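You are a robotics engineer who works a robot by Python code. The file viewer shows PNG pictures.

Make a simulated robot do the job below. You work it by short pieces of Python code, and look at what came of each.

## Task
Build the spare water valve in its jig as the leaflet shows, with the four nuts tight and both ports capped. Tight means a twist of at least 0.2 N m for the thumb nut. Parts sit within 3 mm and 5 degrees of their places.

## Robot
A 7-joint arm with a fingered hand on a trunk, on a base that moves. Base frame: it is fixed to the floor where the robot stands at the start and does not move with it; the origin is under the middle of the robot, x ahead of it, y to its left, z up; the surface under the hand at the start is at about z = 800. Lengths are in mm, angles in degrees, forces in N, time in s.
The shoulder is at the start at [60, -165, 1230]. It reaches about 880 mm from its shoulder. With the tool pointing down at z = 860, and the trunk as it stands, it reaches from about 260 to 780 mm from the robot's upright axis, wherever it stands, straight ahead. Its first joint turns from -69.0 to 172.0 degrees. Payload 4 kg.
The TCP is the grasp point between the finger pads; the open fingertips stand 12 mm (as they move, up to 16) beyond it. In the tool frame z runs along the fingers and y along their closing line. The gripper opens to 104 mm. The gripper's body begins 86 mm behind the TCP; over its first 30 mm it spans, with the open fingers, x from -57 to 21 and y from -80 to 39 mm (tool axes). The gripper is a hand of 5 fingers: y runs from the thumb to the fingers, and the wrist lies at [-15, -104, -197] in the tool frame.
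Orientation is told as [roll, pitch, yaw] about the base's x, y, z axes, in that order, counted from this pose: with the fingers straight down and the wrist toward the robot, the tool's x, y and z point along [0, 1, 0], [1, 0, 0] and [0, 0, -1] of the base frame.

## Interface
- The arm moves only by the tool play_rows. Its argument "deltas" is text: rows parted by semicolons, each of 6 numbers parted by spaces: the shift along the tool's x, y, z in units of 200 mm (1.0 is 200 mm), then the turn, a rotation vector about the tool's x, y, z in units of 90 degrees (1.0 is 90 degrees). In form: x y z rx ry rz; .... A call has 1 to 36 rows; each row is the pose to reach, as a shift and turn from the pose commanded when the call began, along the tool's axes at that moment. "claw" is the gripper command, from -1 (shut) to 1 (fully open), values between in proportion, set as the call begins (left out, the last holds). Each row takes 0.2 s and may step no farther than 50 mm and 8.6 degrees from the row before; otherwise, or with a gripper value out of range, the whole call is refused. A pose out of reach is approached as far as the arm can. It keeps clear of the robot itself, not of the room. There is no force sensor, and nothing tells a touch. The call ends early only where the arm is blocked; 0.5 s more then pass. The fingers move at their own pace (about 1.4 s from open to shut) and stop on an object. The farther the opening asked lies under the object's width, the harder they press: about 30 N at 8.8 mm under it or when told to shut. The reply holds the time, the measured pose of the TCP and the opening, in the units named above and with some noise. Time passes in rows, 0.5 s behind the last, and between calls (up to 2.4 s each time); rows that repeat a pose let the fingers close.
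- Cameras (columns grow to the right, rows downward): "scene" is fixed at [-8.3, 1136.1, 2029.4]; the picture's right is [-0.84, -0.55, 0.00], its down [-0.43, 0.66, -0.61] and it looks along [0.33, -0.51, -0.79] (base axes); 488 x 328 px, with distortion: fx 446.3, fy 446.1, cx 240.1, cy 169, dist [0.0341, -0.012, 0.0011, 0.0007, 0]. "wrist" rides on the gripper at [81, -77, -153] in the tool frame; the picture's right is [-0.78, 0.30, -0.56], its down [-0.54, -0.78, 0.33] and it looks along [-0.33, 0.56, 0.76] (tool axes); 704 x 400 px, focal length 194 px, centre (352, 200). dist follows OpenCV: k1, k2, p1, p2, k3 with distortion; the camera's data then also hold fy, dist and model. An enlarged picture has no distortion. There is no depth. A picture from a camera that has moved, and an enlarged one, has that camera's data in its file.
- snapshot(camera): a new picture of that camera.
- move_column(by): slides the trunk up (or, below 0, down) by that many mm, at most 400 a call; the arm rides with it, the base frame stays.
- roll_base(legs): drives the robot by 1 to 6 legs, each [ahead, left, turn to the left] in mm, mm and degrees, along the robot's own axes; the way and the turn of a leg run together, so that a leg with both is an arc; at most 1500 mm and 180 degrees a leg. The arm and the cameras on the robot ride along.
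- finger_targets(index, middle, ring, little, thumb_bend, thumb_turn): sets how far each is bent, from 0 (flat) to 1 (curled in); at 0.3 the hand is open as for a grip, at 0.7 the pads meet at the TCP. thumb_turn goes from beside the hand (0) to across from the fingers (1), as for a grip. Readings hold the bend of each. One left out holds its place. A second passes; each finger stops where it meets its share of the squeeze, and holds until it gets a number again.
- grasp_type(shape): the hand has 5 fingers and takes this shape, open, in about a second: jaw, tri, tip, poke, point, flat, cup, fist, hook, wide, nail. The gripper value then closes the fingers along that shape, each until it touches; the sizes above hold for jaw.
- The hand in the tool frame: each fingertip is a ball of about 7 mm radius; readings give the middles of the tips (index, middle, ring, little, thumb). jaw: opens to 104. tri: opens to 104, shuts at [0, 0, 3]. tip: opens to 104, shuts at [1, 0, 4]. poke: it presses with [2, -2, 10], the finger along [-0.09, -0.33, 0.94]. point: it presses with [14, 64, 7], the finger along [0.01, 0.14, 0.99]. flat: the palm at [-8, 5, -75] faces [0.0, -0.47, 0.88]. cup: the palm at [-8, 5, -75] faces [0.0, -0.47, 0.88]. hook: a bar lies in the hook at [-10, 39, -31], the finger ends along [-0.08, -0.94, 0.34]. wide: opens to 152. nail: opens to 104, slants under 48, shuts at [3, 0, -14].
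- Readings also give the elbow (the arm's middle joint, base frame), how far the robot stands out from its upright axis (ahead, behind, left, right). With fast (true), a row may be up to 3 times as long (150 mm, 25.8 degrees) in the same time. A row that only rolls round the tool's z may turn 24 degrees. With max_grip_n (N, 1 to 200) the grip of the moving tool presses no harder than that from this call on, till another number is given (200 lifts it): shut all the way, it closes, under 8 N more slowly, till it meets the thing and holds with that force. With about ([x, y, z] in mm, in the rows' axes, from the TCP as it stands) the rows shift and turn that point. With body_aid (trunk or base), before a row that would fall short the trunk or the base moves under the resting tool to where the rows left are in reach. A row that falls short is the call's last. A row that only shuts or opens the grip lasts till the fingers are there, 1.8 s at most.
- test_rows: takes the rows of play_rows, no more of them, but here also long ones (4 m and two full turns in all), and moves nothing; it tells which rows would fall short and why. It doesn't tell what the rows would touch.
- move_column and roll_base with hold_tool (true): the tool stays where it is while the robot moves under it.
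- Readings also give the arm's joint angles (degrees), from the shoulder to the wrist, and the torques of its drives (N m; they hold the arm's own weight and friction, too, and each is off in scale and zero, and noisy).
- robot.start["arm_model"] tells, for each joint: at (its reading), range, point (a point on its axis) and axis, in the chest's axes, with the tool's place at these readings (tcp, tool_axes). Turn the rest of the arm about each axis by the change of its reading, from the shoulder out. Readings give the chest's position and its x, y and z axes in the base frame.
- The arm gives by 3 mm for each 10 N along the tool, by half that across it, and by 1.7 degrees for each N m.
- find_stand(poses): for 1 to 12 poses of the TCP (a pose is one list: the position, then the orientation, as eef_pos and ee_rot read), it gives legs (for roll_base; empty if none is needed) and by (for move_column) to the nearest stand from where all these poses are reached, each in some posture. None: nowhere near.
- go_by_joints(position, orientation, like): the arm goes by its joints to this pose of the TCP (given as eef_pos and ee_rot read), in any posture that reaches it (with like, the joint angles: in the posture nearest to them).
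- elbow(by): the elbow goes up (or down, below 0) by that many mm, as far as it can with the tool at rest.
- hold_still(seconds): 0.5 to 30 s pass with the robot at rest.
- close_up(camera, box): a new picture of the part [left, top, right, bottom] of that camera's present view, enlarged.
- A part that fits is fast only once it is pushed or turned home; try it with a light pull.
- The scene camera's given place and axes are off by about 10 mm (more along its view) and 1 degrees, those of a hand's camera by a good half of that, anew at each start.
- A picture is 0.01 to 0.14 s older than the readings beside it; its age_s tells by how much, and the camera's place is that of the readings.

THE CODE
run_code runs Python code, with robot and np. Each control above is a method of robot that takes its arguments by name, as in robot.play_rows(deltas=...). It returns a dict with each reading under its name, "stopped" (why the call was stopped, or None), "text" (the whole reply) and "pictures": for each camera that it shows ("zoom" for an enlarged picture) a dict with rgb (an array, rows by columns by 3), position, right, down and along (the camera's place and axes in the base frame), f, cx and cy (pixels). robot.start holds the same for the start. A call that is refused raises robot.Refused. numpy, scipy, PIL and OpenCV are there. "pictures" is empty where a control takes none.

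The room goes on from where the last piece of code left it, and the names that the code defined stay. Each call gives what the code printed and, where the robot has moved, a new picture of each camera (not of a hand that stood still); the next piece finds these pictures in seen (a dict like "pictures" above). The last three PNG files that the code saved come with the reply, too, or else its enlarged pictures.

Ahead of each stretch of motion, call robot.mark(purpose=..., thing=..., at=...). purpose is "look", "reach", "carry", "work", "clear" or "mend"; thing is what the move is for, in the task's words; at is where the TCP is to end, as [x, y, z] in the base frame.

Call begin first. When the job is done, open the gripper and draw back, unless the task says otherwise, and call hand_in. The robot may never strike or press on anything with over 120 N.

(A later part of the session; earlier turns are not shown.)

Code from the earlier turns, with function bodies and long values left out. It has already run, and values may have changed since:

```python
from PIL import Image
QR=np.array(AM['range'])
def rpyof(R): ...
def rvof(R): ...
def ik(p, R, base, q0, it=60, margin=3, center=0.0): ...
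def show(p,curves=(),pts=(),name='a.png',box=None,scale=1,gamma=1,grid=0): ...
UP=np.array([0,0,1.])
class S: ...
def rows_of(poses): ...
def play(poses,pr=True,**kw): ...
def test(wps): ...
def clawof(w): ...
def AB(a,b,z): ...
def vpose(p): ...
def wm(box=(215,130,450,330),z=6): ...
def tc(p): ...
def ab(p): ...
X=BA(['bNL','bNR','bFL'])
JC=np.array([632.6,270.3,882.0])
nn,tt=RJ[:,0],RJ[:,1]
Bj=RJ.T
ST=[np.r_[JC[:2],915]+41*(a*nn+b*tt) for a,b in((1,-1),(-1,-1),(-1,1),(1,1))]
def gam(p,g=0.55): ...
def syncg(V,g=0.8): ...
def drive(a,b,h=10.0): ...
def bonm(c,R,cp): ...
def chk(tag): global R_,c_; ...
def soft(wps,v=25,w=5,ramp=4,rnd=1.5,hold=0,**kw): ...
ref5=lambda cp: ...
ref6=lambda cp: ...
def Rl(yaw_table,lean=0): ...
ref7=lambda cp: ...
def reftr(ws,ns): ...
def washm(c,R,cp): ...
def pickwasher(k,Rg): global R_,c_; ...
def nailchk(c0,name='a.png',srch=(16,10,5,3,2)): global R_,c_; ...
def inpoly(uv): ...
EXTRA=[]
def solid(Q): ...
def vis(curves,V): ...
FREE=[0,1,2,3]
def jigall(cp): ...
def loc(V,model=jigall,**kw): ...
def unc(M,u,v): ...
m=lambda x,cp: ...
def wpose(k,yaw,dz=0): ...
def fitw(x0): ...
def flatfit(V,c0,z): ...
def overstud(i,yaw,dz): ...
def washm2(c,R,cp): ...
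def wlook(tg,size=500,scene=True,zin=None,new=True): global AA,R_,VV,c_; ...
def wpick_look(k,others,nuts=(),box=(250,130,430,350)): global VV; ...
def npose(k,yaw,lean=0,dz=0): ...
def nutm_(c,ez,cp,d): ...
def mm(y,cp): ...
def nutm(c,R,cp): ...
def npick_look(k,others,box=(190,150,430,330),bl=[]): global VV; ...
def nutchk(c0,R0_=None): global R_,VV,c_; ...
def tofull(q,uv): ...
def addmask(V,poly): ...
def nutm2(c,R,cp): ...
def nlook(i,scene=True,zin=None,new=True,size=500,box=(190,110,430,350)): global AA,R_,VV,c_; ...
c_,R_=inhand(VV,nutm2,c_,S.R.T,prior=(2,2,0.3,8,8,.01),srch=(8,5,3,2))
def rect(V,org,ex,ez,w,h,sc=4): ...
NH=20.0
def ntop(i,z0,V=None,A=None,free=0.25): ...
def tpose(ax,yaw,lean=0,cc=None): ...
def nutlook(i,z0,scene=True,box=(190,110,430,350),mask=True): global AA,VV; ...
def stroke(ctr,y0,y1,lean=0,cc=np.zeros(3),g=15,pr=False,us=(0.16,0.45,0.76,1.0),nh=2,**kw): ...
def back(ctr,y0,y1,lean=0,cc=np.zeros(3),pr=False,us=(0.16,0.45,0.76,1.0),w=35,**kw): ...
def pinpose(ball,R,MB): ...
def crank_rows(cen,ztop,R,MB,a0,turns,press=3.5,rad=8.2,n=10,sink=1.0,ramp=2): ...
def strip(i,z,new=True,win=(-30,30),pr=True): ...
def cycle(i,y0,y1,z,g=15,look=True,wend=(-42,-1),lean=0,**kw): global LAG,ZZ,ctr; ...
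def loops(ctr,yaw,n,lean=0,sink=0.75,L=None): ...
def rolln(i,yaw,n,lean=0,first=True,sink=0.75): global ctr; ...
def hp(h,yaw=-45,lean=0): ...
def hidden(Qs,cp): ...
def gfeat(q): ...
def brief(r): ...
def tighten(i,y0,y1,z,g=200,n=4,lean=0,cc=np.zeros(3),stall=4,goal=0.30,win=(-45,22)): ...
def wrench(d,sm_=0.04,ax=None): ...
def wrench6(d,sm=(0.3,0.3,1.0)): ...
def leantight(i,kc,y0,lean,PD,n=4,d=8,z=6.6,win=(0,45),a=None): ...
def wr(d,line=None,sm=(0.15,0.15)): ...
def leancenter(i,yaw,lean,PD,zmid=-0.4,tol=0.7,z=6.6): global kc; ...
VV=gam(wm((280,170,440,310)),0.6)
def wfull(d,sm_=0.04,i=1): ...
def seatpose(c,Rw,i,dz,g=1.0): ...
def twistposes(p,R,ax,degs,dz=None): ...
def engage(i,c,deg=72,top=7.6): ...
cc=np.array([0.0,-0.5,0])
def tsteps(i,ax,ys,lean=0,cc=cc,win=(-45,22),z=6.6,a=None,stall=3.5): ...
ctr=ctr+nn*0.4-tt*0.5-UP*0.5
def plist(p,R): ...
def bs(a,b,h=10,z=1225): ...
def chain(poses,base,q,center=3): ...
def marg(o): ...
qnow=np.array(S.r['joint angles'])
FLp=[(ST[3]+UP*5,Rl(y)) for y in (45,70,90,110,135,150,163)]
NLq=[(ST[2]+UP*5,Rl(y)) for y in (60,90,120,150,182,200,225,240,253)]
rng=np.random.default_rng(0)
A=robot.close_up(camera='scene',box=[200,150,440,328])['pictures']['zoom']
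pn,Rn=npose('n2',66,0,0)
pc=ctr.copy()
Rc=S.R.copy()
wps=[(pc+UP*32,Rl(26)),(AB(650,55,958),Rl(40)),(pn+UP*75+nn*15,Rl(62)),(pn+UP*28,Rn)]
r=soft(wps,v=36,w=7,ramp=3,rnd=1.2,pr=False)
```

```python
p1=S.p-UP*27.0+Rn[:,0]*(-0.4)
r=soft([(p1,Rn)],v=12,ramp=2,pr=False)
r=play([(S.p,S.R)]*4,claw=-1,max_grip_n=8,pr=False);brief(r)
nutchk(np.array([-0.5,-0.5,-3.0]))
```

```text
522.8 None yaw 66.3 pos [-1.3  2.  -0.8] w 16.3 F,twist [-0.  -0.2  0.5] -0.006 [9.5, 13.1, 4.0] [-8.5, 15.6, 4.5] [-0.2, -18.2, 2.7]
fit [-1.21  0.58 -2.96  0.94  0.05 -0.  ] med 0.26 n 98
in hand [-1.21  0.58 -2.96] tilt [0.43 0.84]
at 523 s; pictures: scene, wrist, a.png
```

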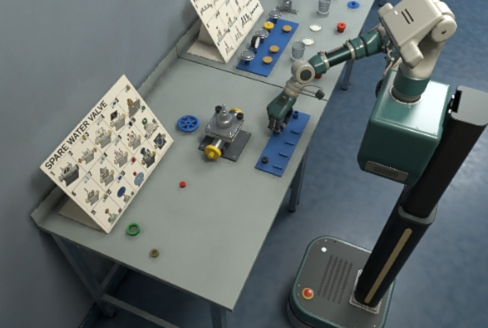

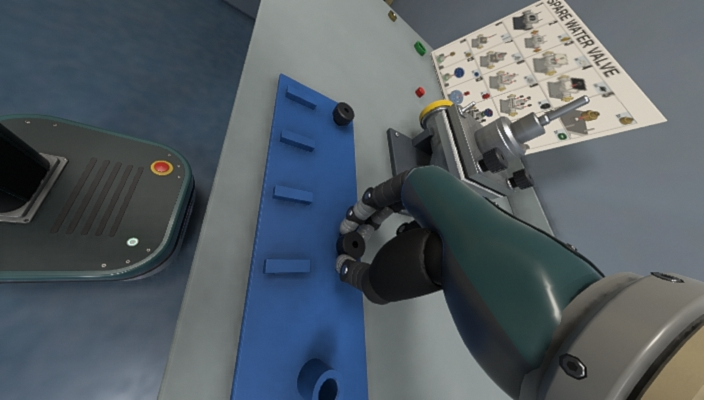

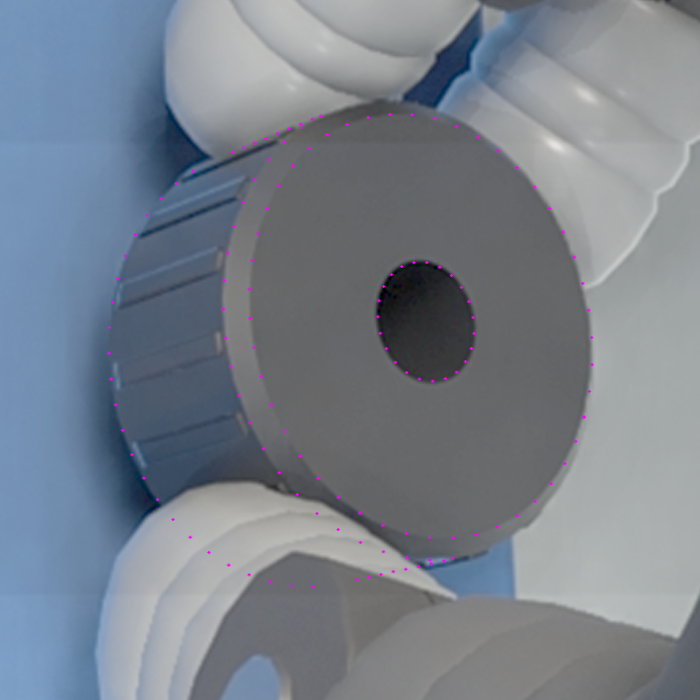

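```python
wrench.i=3
pt_,Rt_=overstud(3,160,NH+8)
robot.mark(purpose='carry',thing='thumb nut',at=[float(v) for v in pt_-UP*17])
p0=S.p.copy();wps=[(p0+UP*40,S.R),(AB(505,-25,1030),Rl(92))]
test(wps)
r=soft(wps,v=42,w=7,ramp=2,rnd=1.0,pr=False);brief(r)
r=drive(140,195,48);print(ab(S.p),rpyof(S.R))
print(r['text'])
pt_,Rt_=overstud(3,160,NH+8)
test([(pt_+UP*70,Rl(150)),(pt_,Rt_),(ST[3]+UP*5,Rl(163)),(ST[3]+UP*5,Rl(125)),(ST[3]+UP*5,Rl(90))])
test([(ST[2]+UP*90,Rl(170)),(ST[2]+UP*60,Rl(200)),(ST[2]+UP*5,Rl(225)),(ST[2]+UP*5,Rl(240)),(ST[2]+UP*5,Rl(250))])
nutchk(c_,R_)
```

```text
every row is in reach

525.6 None yaw 92.3 pos [ 1.   0.9 -1.1] w 16.5 F,twist [-0.1  0.4 -0.6] 0.039 [9.5, 13.1, 4.0] [-8.5, 15.6, 4.5] [-0.2, -18.2, 2.7]
t 528.0 stop None pos [564.4, 360.5, 1029.3] rot [0.0, 0.1, 140.9] w 16.3 | cam-pose [ 563.27  361.05 1029.15] [  0.13   0.12 140.8 ] | err [ 2.39 -2.61 -0.85] [-0.18 -0.01  0.1 ]
   q [51.9, 74.9, -44.9, 109.4, 116.2, -82.8, -61.6] tq [11.61, 6.39, 5.34, 0.0, 0.38, 0.46, 0.03] tips [9.5, 13.1, 4.0] [-8.5, 15.6, 4.5] [-0.6, -17.9, 3.1]
[99.1, 219.8, 48.3] [136. 199.   0.]
[ 617.  257. 1030.] [  0.05   0.05 140.74]
time_s: 528.0
eef_pos: [564.4, 360.5, 1029.3]
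ee_rot: [0.0, 0.1, 140.9]
gripper_width: 16.3
shape: tri
bend: [0.65, 0.64, 1.0, 1.0, 0.63, 1.0]
fingertips: [[9.5, 13.1, 4.0], [-8.5, 15.6, 4.5], [-25.1, -4.5, -66.1], [-37.1, -5.9, -69.7], [-0.6, -17.9, 3.1]]
joint angles: [51.9, 74.9, -44.9, 109.4, 116.2, -82.8, -61.6]
joint torques: [11.61, 6.39, 5.34, 0.0, 0.38, 0.46, 0.03]
elbow: [564.3, 4.5, 1172.7]
trunk travel left (down, up): [-719.0, 191.0]
robot x, y, heading: [99.1, 219.8, 48.3]
stands out: [485.0, 240.0, 240.0, 567.0]
chest position: [108.0, 216.4, 1223.4]
chest axes: [[0.6657, 0.7462, -0.0015], [-0.7462, 0.6657, 0.0036], [0.0037, -0.0013, 1.0]]
every row is in reach

every row is in reach

fit [-2.44  0.09 -2.97 -0.66  0.18  0.  ] med 0.17 n 86
in hand [-2.44  0.09 -2.97] tilt [-0.    0.44]
at 528 s; pictures: scene, wrist, a.png
```

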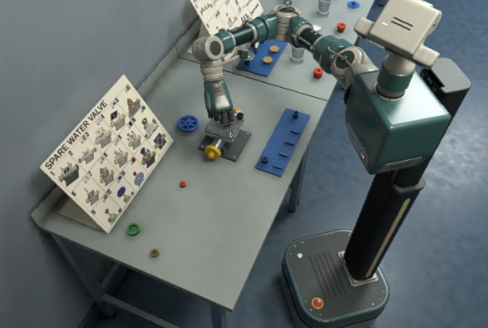

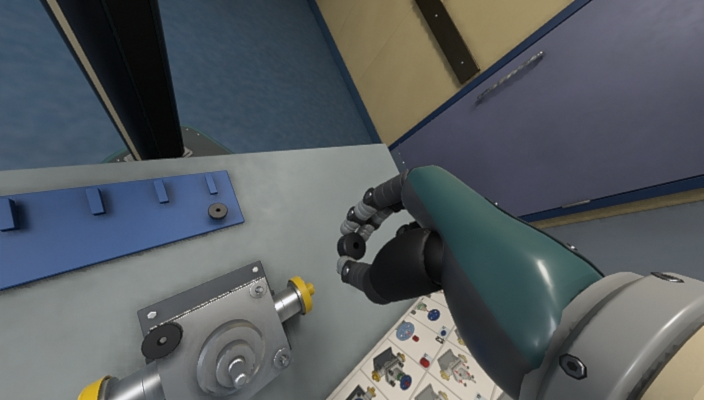

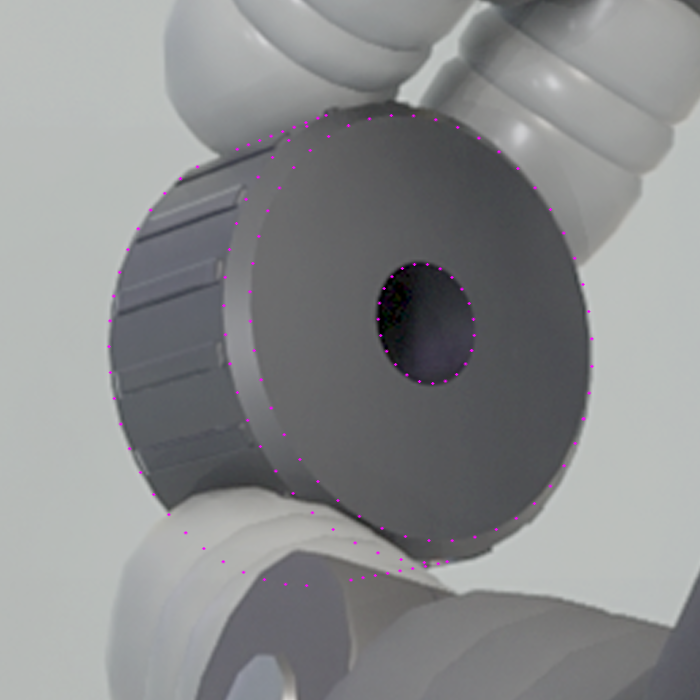

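```python
VV=gam(wm((60,170,330,400),z=4),0.65);cv=loc(VV,srch=(24,14,8,4,2));show(VV,cv,name='c.png',scale=0.6)
ph,Rh=vpose(VV);print('arm err',Bj@(ph-S.p),rvof(Rh@S.R.T))
if np.linalg.norm(ph-S.p)<8: syncg(VV,0.8)
pt_,Rt_=overstud(3,160,NH+8)
r=soft([(pt_+UP*55+tt*12,Rl(150)),(pt_+UP*15,Rt_),(pt_,Rt_)],v=30,w=6,ramp=3,rnd=1.2,hold=1,pr=False);brief(r);print(r['joint angles'])
nutchk(c_,R_)
c,Rw=nlook(3,zin=c_[2],scene=False)
```

```text
locate [ 1.27  0.5  -0.11  0.06 -0.03 -0.  ] med 0.35 n 184
arm err [ 2.47 -1.53 -0.62] [-0.04 -0.04  0.06]
531.0 None yaw 160.0 pos [-1.2 -1.8  1. ] w 16.3 F,twist [-0.1  0.5 -0.2] 0.058 [9.5, 13.1, 4.0] [-8.5, 15.6, 4.5] [-0.6, -17.9, 3.1]
[50.5, 64.5, -48.1, 80.1, 108.5, -105.2, -107.2]
fit [-2.12 -0.11 -3.    0.13 -0.4  -0.  ] med 0.29 n 89
in hand [-2.12 -0.11 -3.  ] tilt [-0.44 -0.02]
locate [ 0.78  0.16  0.74  0.05 -0.03 -0.  ] med 0.57 n 113
score 0.4 top [ 0.35 -1.21 28.42] bottom [ 0.68 -1.16  8.42] tilt [-0.96 -0.15] in hand [-2.12 -0.11 -3.  ] arm err [ 0.27 -0.84  0.38]
at 531 s; pictures: scene, wrist, c.png, b.png, a.png
```

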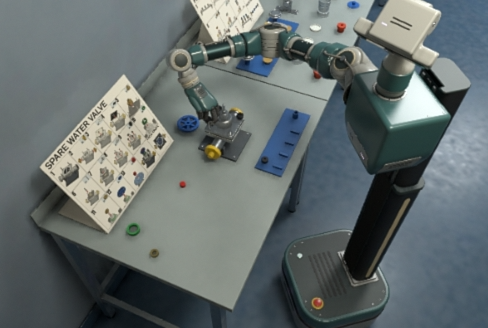

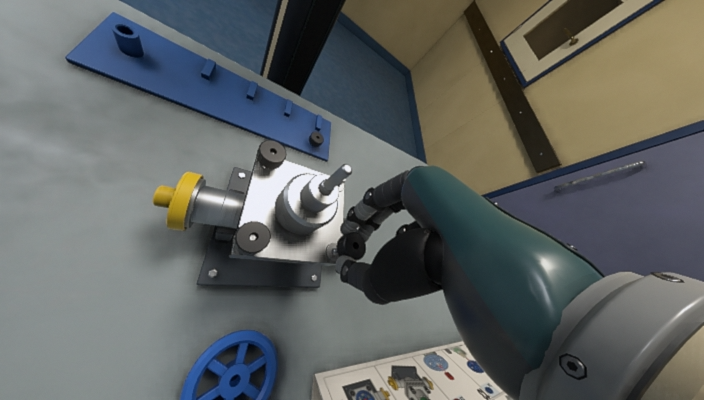

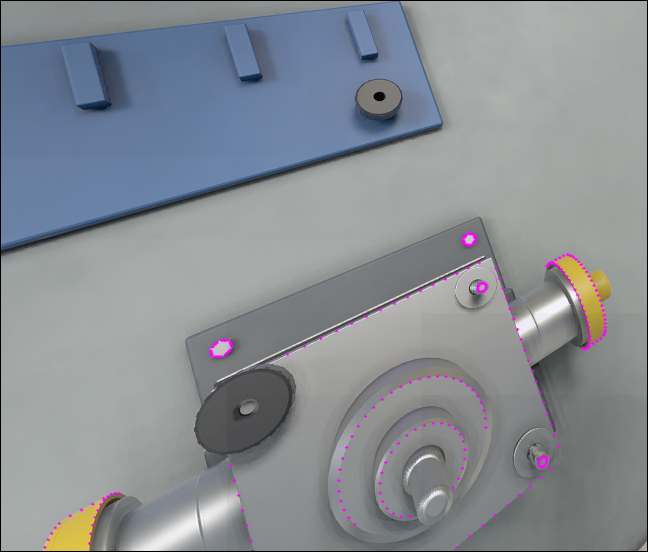

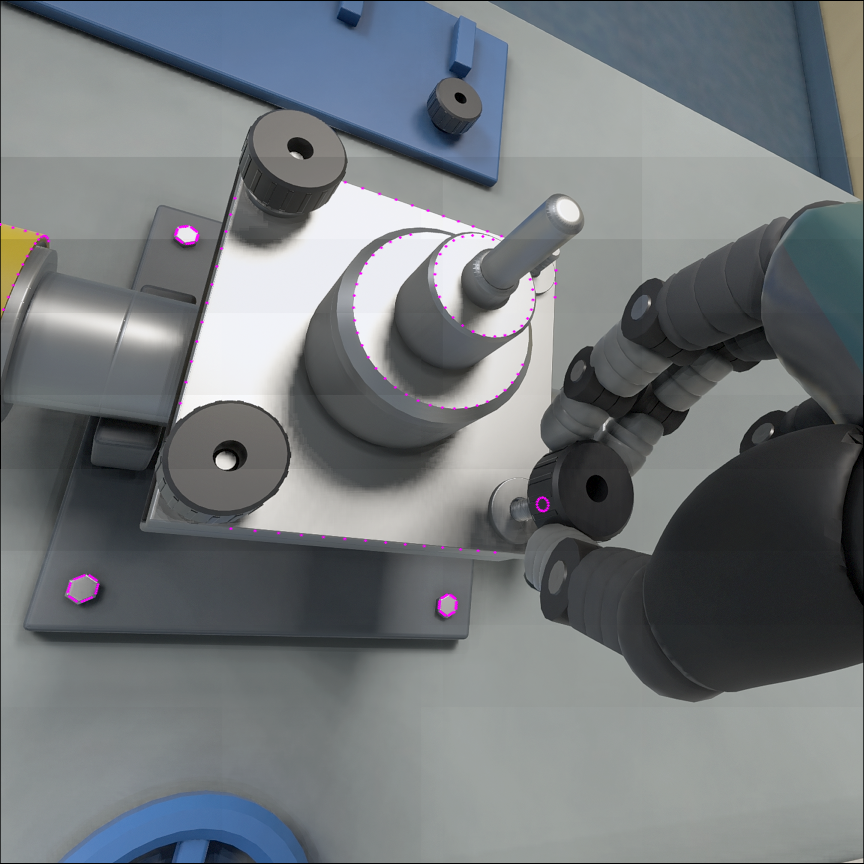

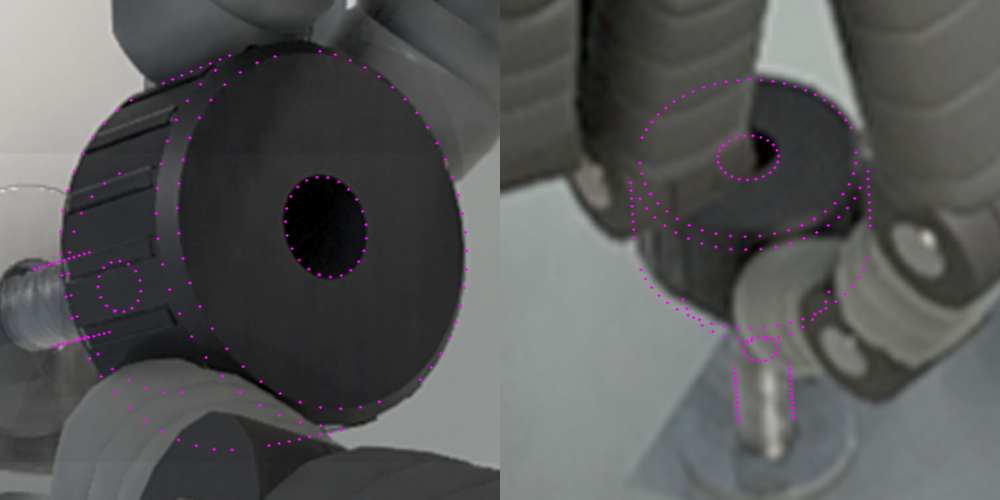

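```python
pa,Ra=seatpose(c,Rw,3,NH+3,0.5)
r=soft([(pa,Ra),(pa-UP*7,Ra)],v=4,w=2.5,ramp=1,rnd=0.5,pr=False,claw=-1,max_grip_n=14);brief(r)
c,Rw=nlook(3,zin=c_[2],scene=False)
off=np.linalg.norm((c-ST[3])[:2]);tl_=np.degrees(np.arccos(Rw[2,2]))
if off<1.3 and tl_<4 and abs(wrench(r)[0][2])<2:
    r,ax0=engage(3,c,68)
    o=nutlook(3,10.4)
```

```text
532.2 None yaw 160.0 pos [ 0.1 -0.4 -0.7] w 14.0 F,twist [ 0.2  0.2 -0.4] -0.028 [9.5, 13.1, 4.0] [-8.5, 15.6, 4.5] [-0.1, -16.7, 3.6]
locate [ 0.51 -1.14  0.99 -0.04  0.01 -0.02] med 0.47 n 104
score 0.4 top [-0.23 -0.11 15.12] bottom [ 0.05  0.14 -4.88] tilt [-0.81 -0.73] in hand [-1.6   0.31 -2.99] arm err [ 0.61 -0.61 -0.49]
534.3 None yaw 92.4 pos [ 1.1 -1.1  2.7] w 14.7 F,twist [-1.  -0.3 -2. ] 0.037 [9.5, 13.1, 4.0] [-8.5, 15.6, 4.5] [-0.1, -16.7, 3.6]
nut top [('wrist', np.float64(10.32), np.float64(0.34), 50), ('scene', np.float64(8.53), np.float64(0.66), 47)]
arm err [ 0.98 -0.49  1.29] nut in tool [-1.42  0.02 -4.22]
at 534 s; pictures: scene, wrist, b.png, a.png
```

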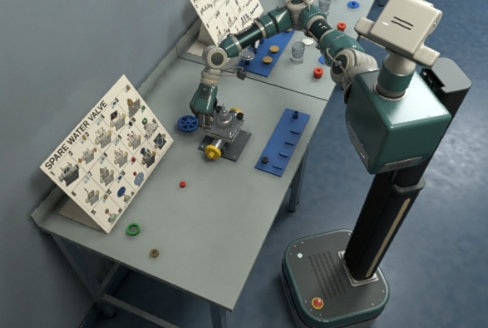

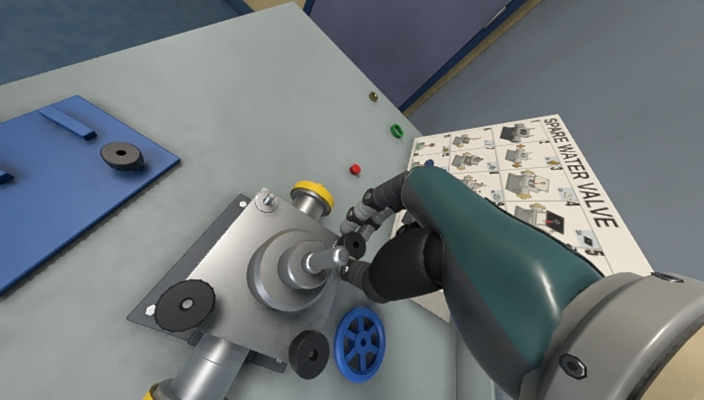

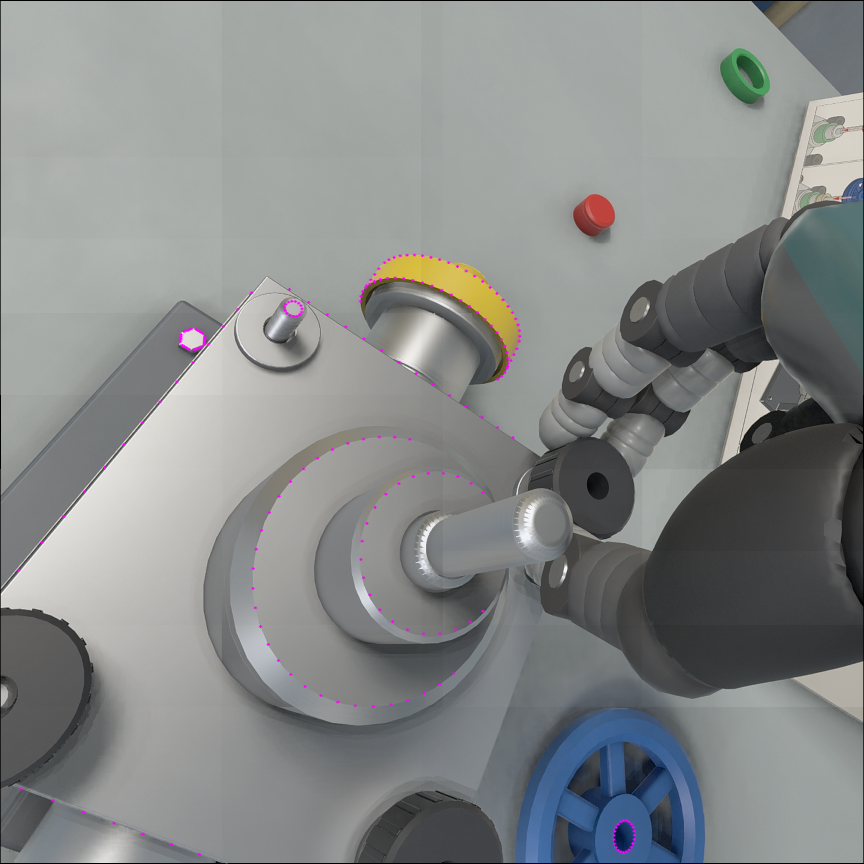

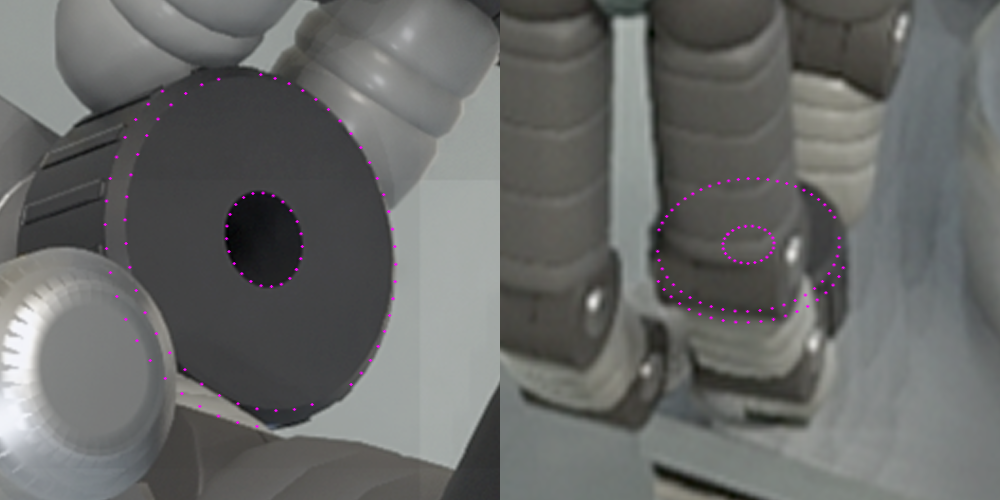

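```python
def startroll(i,yfrom,yaw,err,n=2,z=10.3):
    global ctr
    ctr=ST[i]+UP*(z-2.5)-err
    robot.mark(purpose='work',thing='thumb nut',at=[float(v) for v in ctr])
    d=yaw-yfrom;ps=[(S.p,S.R)]+[tpose(ctr,yfrom+d*u,0,np.zeros(3)) for u in (0.04,0.3,0.7,1.0)]
    Rf_=Rl(yaw);ps+=[(ctr+Rf_[:,0]*10-Rf_[:,1]*2.5,Rf_)]+loops(ctr,yaw,n,0,0.5)[:-1]
    ctr=ctr-UP*0.5*n;ps+=[(ctr+Rf_[:,0]*5+Rf_[:,1]*2,Rf_)]
    t=robot.test_rows(deltas=rows_of(ps[:36]))['text'].split('fingertips')[0];print(t)
    if 'every row' not in t: return None
    r=play(ps,claw=clawof(35),pr=False);brief(r);print(r['joint angles']);return r
r=startroll(3,92,135,nn*0.8-tt*0.5-UP*0.3)
o=nutlook(3,9.3,mask=False,scene=False)
```

```text
every row is in reach

543.0 None yaw 135.2 pos [-1.9  0.7 -0.3] w 32.8 F,twist [1.  1.  0.5] -0.029 [9.1, 24.1, 4.6] [-8.9, 23.9, 4.6] [3.4, -19.2, 2.1]
[41.6, 71.7, -45.4, 86.6, 113.3, -85.9, -89.8]
nut top [('wrist', np.float64(9.62), np.float64(0.37), 56)]
arm err [ 0.28  0.39 -0.23] nut in tool [-4.73 -3.   -2.76]
at 543 s; pictures: scene, wrist, b.png, a.png
```

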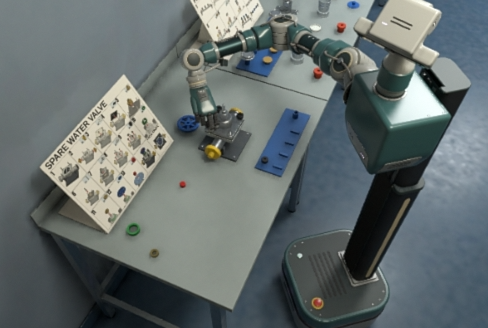

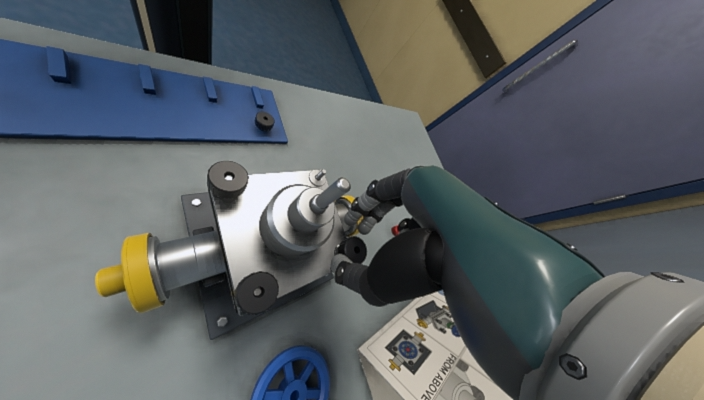

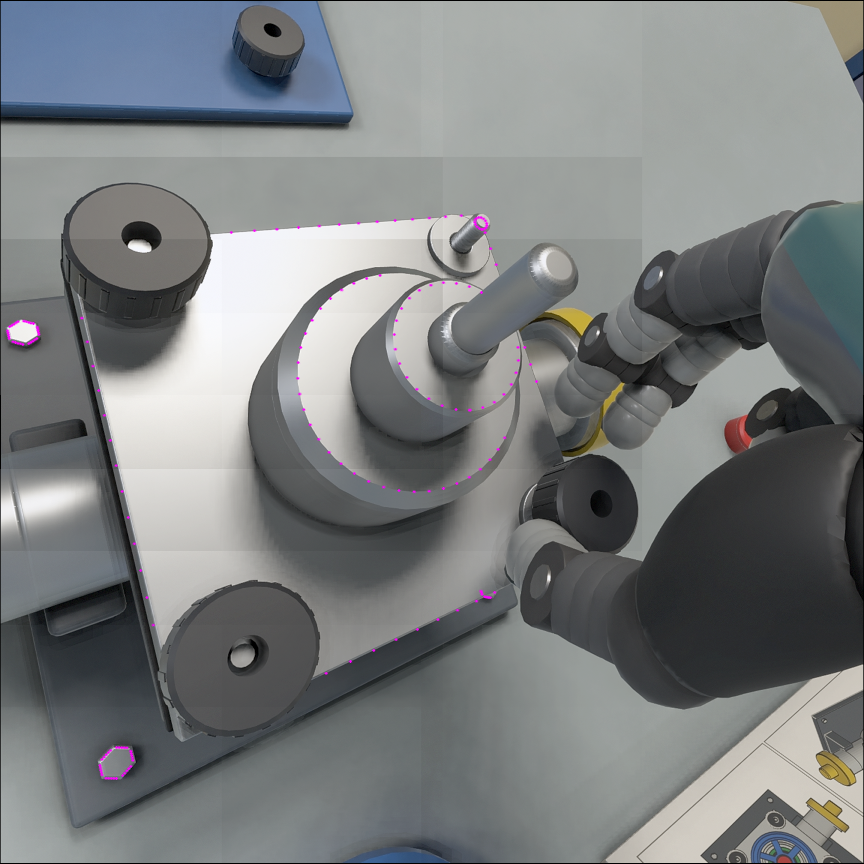

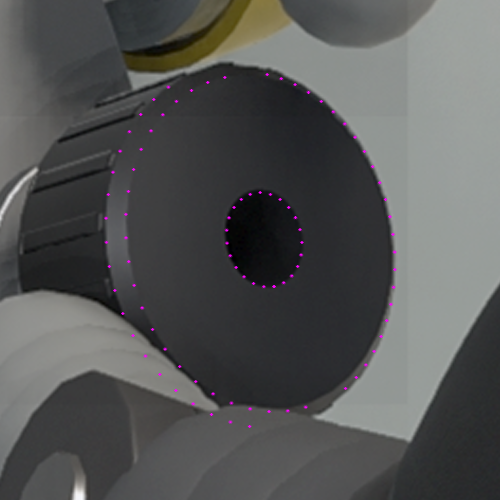

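```python
ctr=ctr+nn*0.4-tt*0.6
r=rolln(3,135,5,first=True,sink=0.42)
o=nutlook(3,7.2,mask=False,scene=False);a=strip(3,o[0][1])
```

```text
559.9 None yaw 135.3 pos [ 0.5 -1.   1.2] w 34.0 F,twist [ 0.1  0.3 -0.6] 0.042 [9.1, 25.0, 3.5] [-9.0, 23.8, 4.3] [0.2, -23.9, 3.8]
nut top [('wrist', np.float64(6.45), np.float64(0.43), 76)]
arm err [0.51 0.04 0.39] nut in tool [ 0.04  0.12 -1.06]
  rib 2.7 q 0.73 yaw 135.0 nut in tool [ 0.   0.1 -1.1]
at 560 s; pictures: scene, wrist, b.png, a.png, c.png
```

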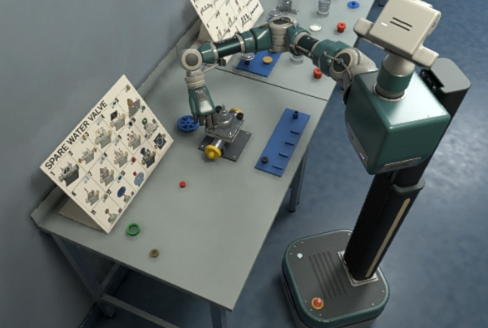

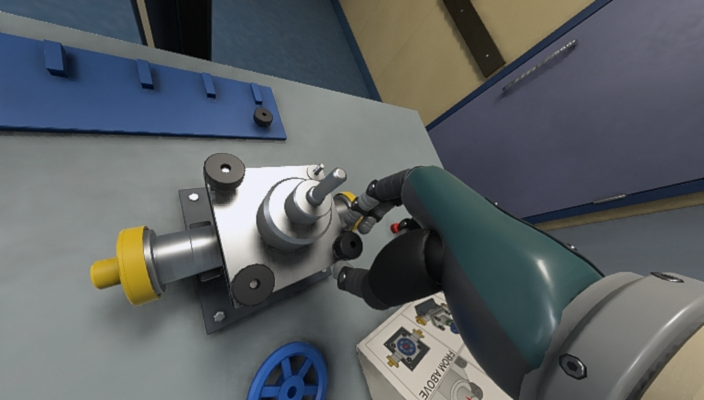

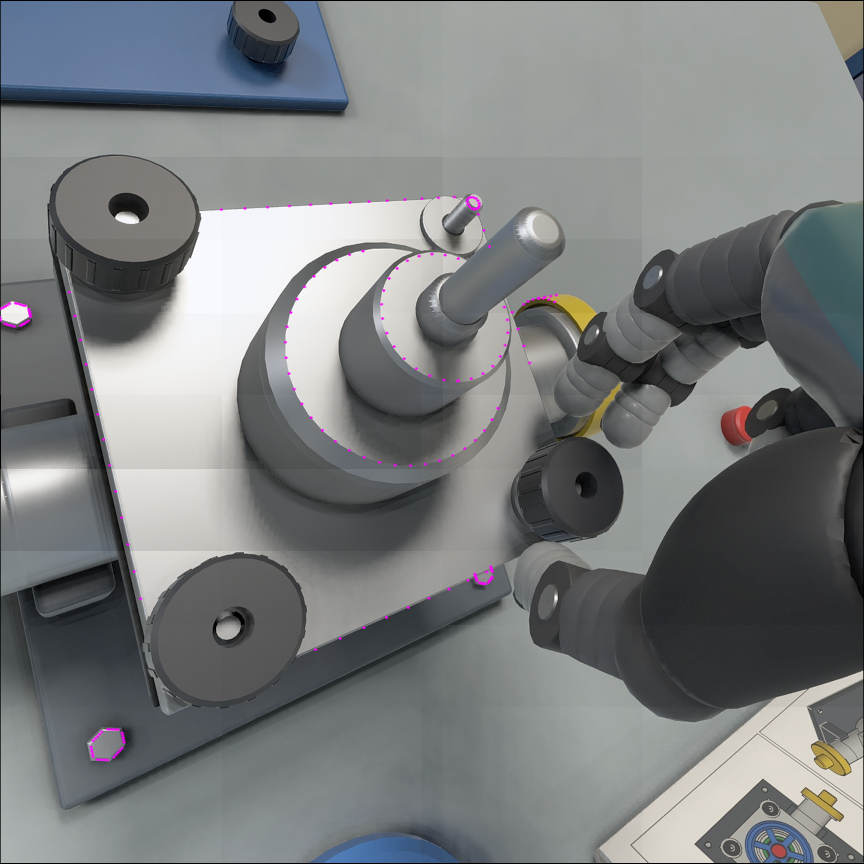

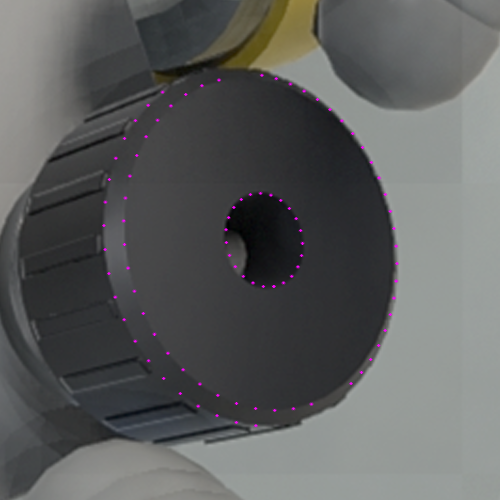

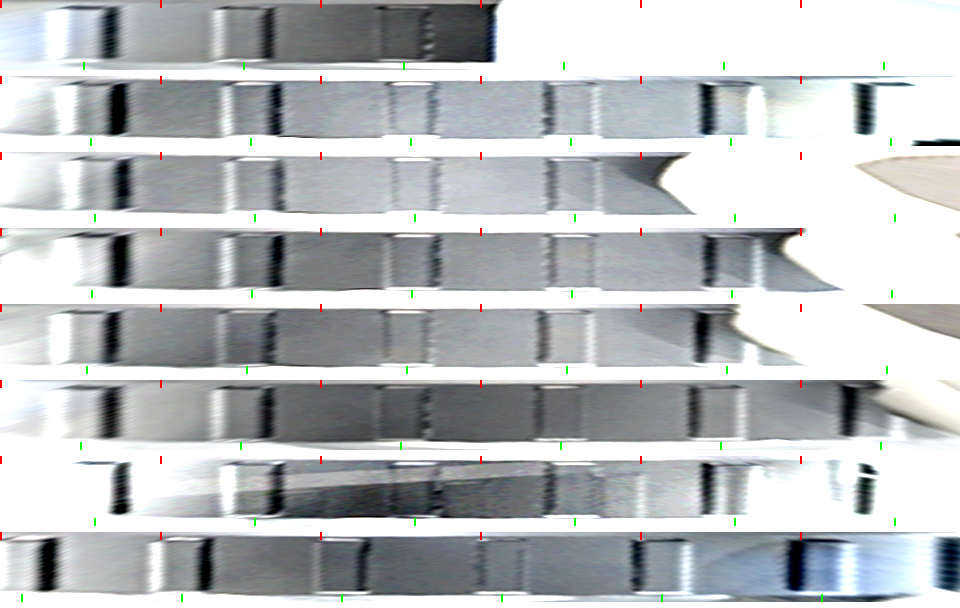

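```python
ph,Rh=vpose(VV);ctr=S.p+(np.r_[ST[3][:2],915+6.5-2.6]-ph)
robot.mark(purpose='work',thing='thumb nut',at=[float(v) for v in ctr])
r=play([tpose(ctr,y,0,cc) for y in (142,153,162)],pr=False);brief(r);a=strip(3,6.5)
r=play([tpose(ctr,162,0,cc)]*5,claw=-1,max_grip_n=25,pr=False);brief(r);b=strip(3,6.5,win=(-45,22));print('closing turned',(a-b+10)%20-10)
r=tsteps(3,ctr,[150,138,126,114],a=b,z=6.5)
```

```text
560.9 None yaw 162.5 pos [-0.1 -0.6  1.4] w 34.9 F,twist [-0.2  0.3 -0.1] 0.024 [9.1, 25.0, 3.5] [-9.0, 23.8, 4.3] [-0.1, -25.5, 3.1]
  rib 2.7 q 0.74 yaw 162.4 nut in tool [-1.   0.3 -1.6]
562.9 None yaw 162.2 pos [-0.  -0.6  1.1] w 15.2 F,twist [-0.7  0.6 -0.3] -0.001 [9.4, 14.6, 4.1] [-8.7, 14.1, 4.1] [-0.2, -16.0, 3.3]
  rib 2.5 q 0.61 yaw 162.0 nut in tool [-0.3 -0.3 -3.1]
closing turned 0.1999999999999993
563.7 None yaw 150.2 pos [-0.1 -0.8  1.1] w 14.6 F,twist [ 0.9  0.7 -0.5] 0.045 [8.7, 13.1, 4.0] [-8.7, 14.1, 4.1] [-0.7, -17.4, 3.4]
  rib 14.3 q 0.71 yaw 150.1 nut in tool [-0.9  0.2 -2.5]
   hand 12.0 nut 8.2 total 8.2
564.4 None yaw 138.3 pos [-0.1 -0.7  1.2] w 14.5 F,twist [1.5 0.6 0.7] 0.092 [8.7, 13.1, 4.0] [-8.7, 14.1, 4.1] [-0.7, -17.4, 3.4]
  rib 2.9 q 0.7 yaw 138.1 nut in tool [-0.3 -0.2 -3.2]
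   hand 12 nut 11.4 total 19.6
565.2 None yaw 126.1 pos [-0.4 -0.9  1.1] w 13.8 F,twist [1.9 1.1 0.6] 0.018 [8.7, 13.1, 4.0] [-8.7, 14.1, 4.1] [-0.7, -17.4, 3.4]
  rib 12.6 q 0.71 yaw 126.2 nut in tool [-0.7  0.  -2.7]
   hand 12 nut 10.3 total 29.9
566.0 None yaw 114.3 pos [-0.5 -0.7  1.2] w 13.5 F,twist [1.9 0.5 2.3] 0.078 [8.7, 13.1, 4.0] [-10.1, 14.5, 3.6] [-0.7, -17.4, 3.4]
  rib 1.0 q 0.72 yaw 114.3 nut in tool [-0.5 -0.1 -2.8]
   hand 12 nut 11.6 total 41.5
at 566 s; pictures: scene, wrist, c.png
```

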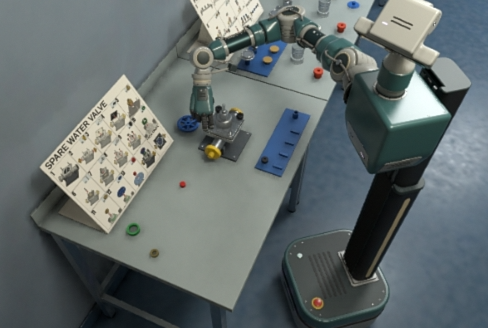

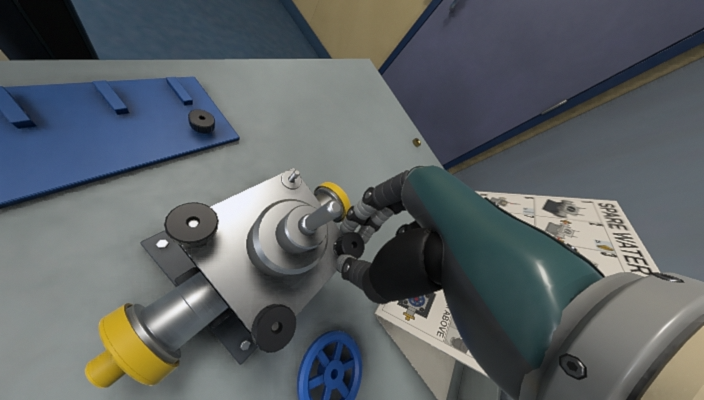

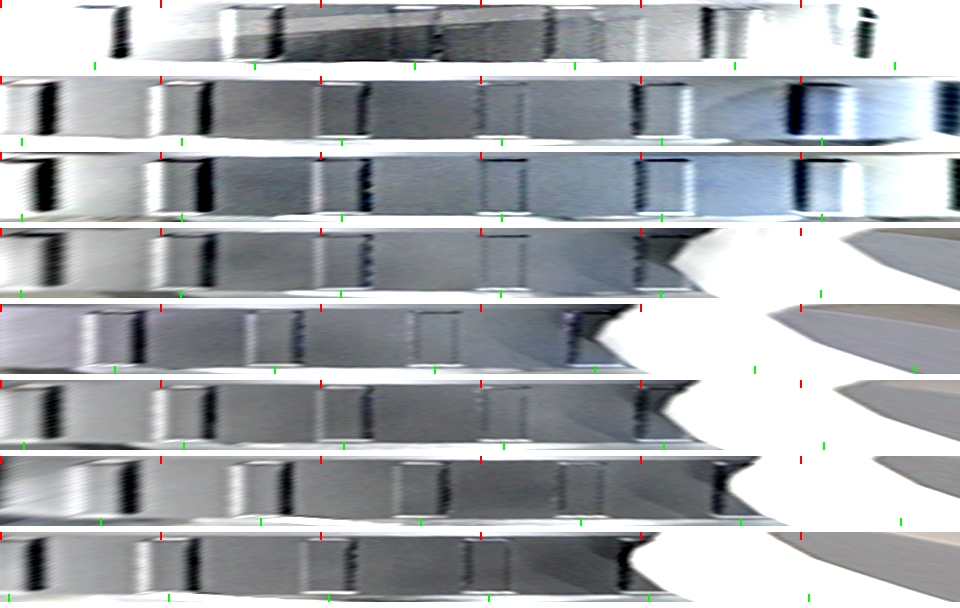

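```python
r=tsteps(3,ctr,[102,90],win=(-50,-3),a=1.0,z=6.5)
```

```text
566.7 None yaw 102.2 pos [-0.7 -0.6  1.1] w 13.5 F,twist [2.8 0.6 0.3] 0.107 [8.7, 13.1, 4.0] [-10.1, 14.5, 3.6] [-0.7, -17.4, 3.4]
Traceback (most recent call last):
  File "code241", line 1, in <module>
    r=tsteps(3,ctr,[102,90],win=(-50,-3),a=1.0,z=6.5)
  File "code224", line 10, in tsteps
    r=play([tpose(ax,y0+(y-y0)*u,lean,cc) for u in (0.5,1)],pr=False);brief(r);b=strip(i,z,win=win);t=(a-b+2)%20-2;tot+=t
                                                                                 ~~~~~^^^^^^^^^^^^^
IndexError: index -1 is out of bounds for axis 0 with size 0
at 567 s; pictures: scene, wrist, 3409_zoom.png, 3410_zoom.png, 3411_zoom.png
```

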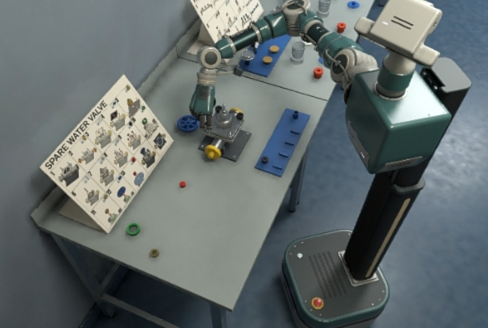

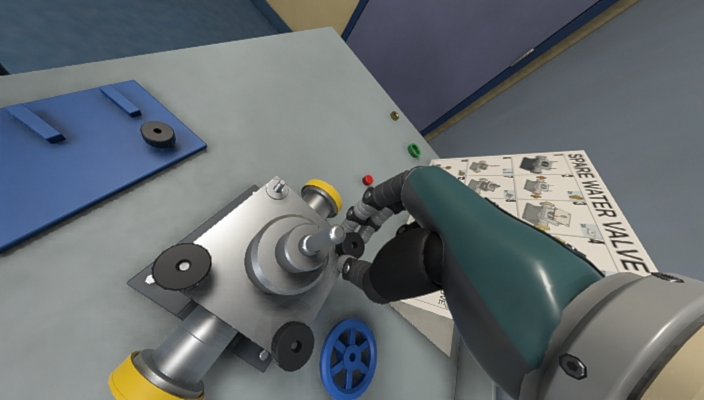

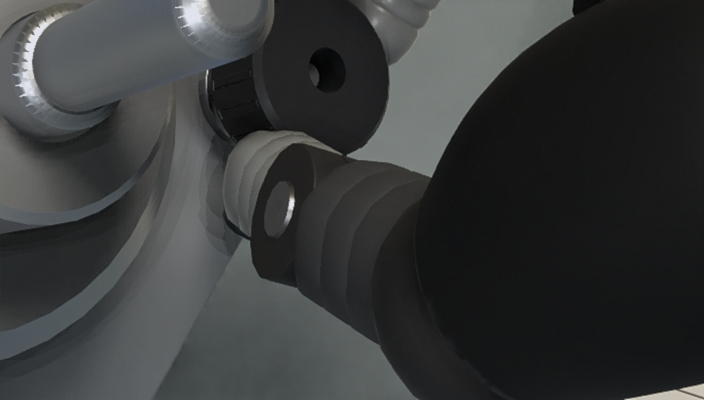

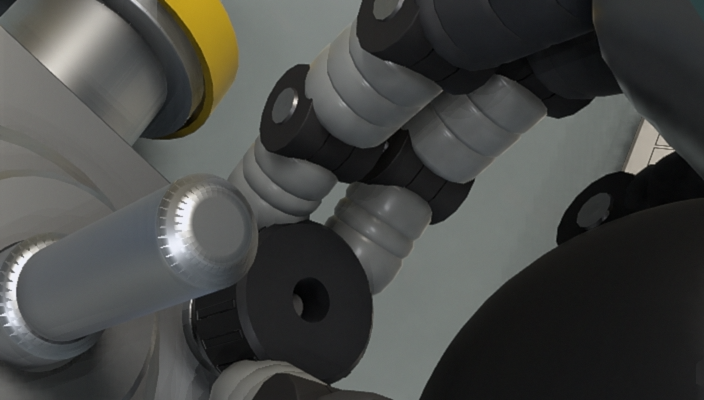

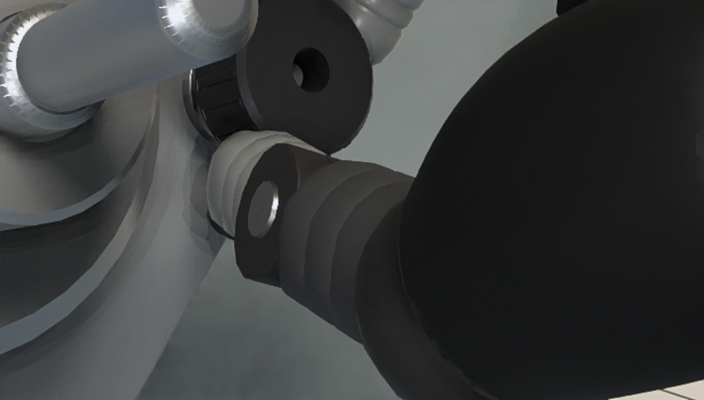

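```python
b=strip(3,6.5,win=(0,28));print('nut',(1.0-b)%20)
r=tsteps(3,ctr,[90],win=(-50,-5),a=b,z=6.5)
```

```text
rib 11.3 q 0.71 yaw 102.1 nut in tool [-0.1 -0.6 -3.9]
nut 9.7
567.4 None yaw 90.5 pos [-0.9 -0.4  1.2] w 13.6 F,twist [3.8 1.  1.9] 0.162 [8.7, 13.1, 4.0] [-10.1, 14.5, 3.6] [-2.0, -17.1, 2.5]
  rib 2.1 q 0.69 yaw 90.4 nut in tool [-0.4 -0.5 -3.5]
   hand 12.0 nut 9.2 total 9.2
at 567 s; pictures: scene, wrist, c.png
```

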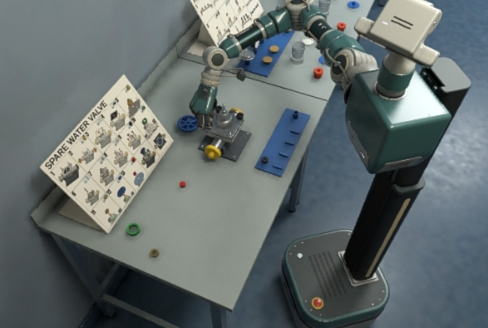

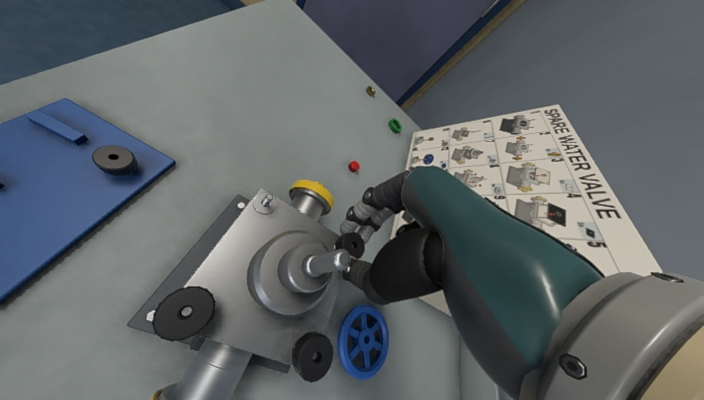

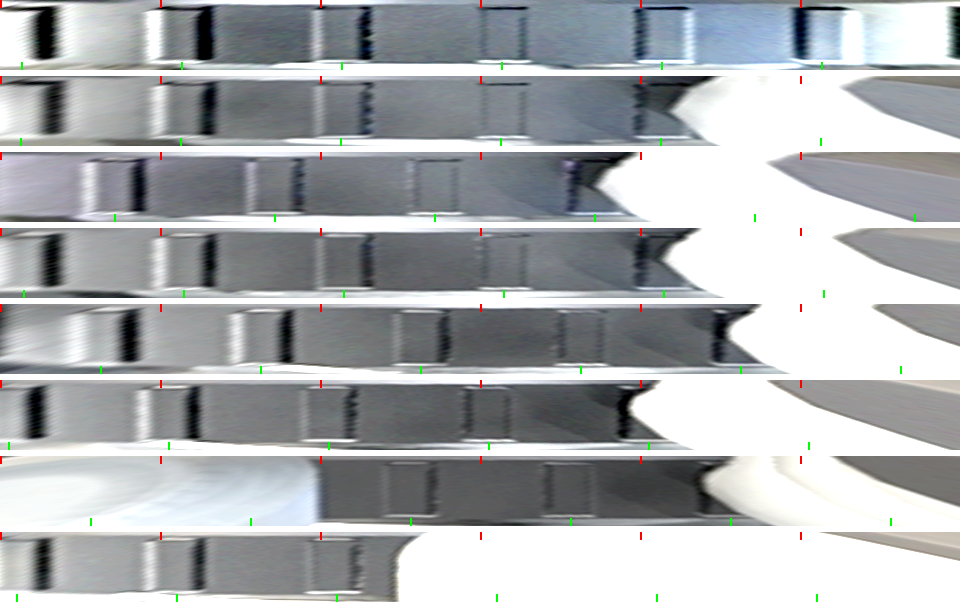

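```python
ctr=ctr+UP*0.5
r=play([tpose(ctr,y,0,cc) for y in (90,90,98,118,140,160)],claw=clawof(35),pr=False);brief(r);a=strip(3,6.4)
r=play([tpose(ctr,160,0,cc)]*11,claw=-1,max_grip_n=25,pr=False);brief(r);b=strip(3,6.4,win=(-45,22));print('closing turned',(a-b+10)%20-10)
```

```text
569.9 None yaw 160.3 pos [-0.3 -0.4  0.9] w 35.8 F,twist [-0.2 -0.   0.1] -0.034 [7.7, 24.2, 3.8] [-7.8, 24.8, 4.0] [-0.1, -25.7, 2.9]
  rib 2.5 q 0.76 yaw 160.2 nut in tool [ 0.3  0.1 -1.2]
572.8 None yaw 160.2 pos [-0.8 -0.2  2. ] w 15.3 F,twist [ 0.6 -0.2  0.4] 0.019 [7.5, 13.7, 4.4] [-10.4, 12.9, 2.4] [-0.6, -16.8, 2.7]
  rib 2.5 q 0.68 yaw 160.0 nut in tool [ 0.1 -0.8 -2.2]
closing turned 0.0
at 573 s; pictures: scene, wrist, c.png
```

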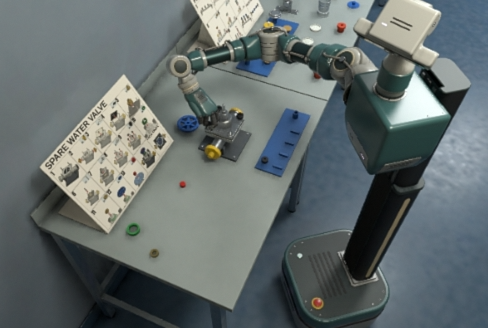

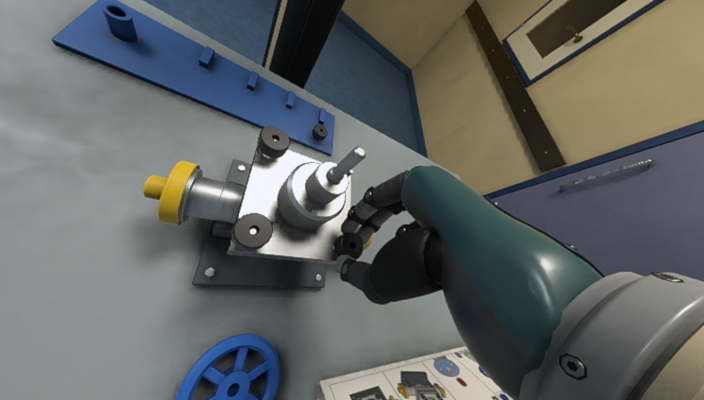

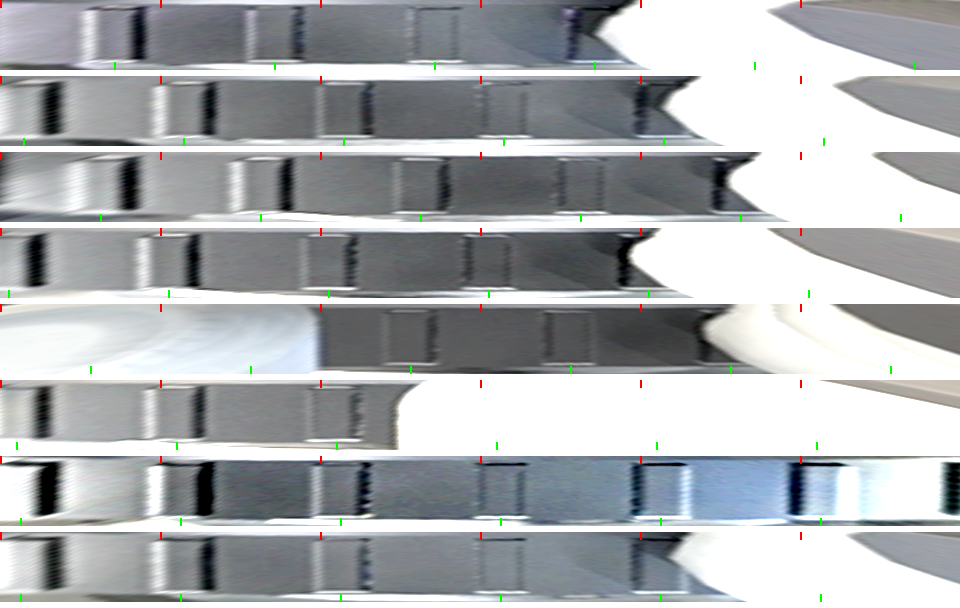

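```python
r=tsteps(3,ctr,[148,136],a=b,z=6.4,stall=-5)
```

```text
573.7 None yaw 148.3 pos [-0.5 -1.1 -0.1] w 13.9 F,twist [1.7 0.4 0.9] 0.056 [9.1, 13.2, 3.1] [-8.6, 14.2, 4.5] [-3.6, -17.5, 2.2]
  rib 1.6 q 0.71 yaw 148.1 nut in tool [-1.3 -0.  -1.2]
   hand 12.0 nut 0.9 total 0.9
574.5 None yaw 136.4 pos [-0.3 -1.4 -0.2] w 13.5 F,twist [1.8 0.9 0.4] 0.166 [9.1, 13.2, 3.1] [-13.5, 10.3, 3.9] [-3.7, -16.2, 1.5]
  rib 13.7 q 0.68 yaw 136.1 nut in tool [-1.   0.3 -1.7]
   hand 12 nut 7.9 total 8.8
at 574 s; pictures: scene, wrist, c.png
```

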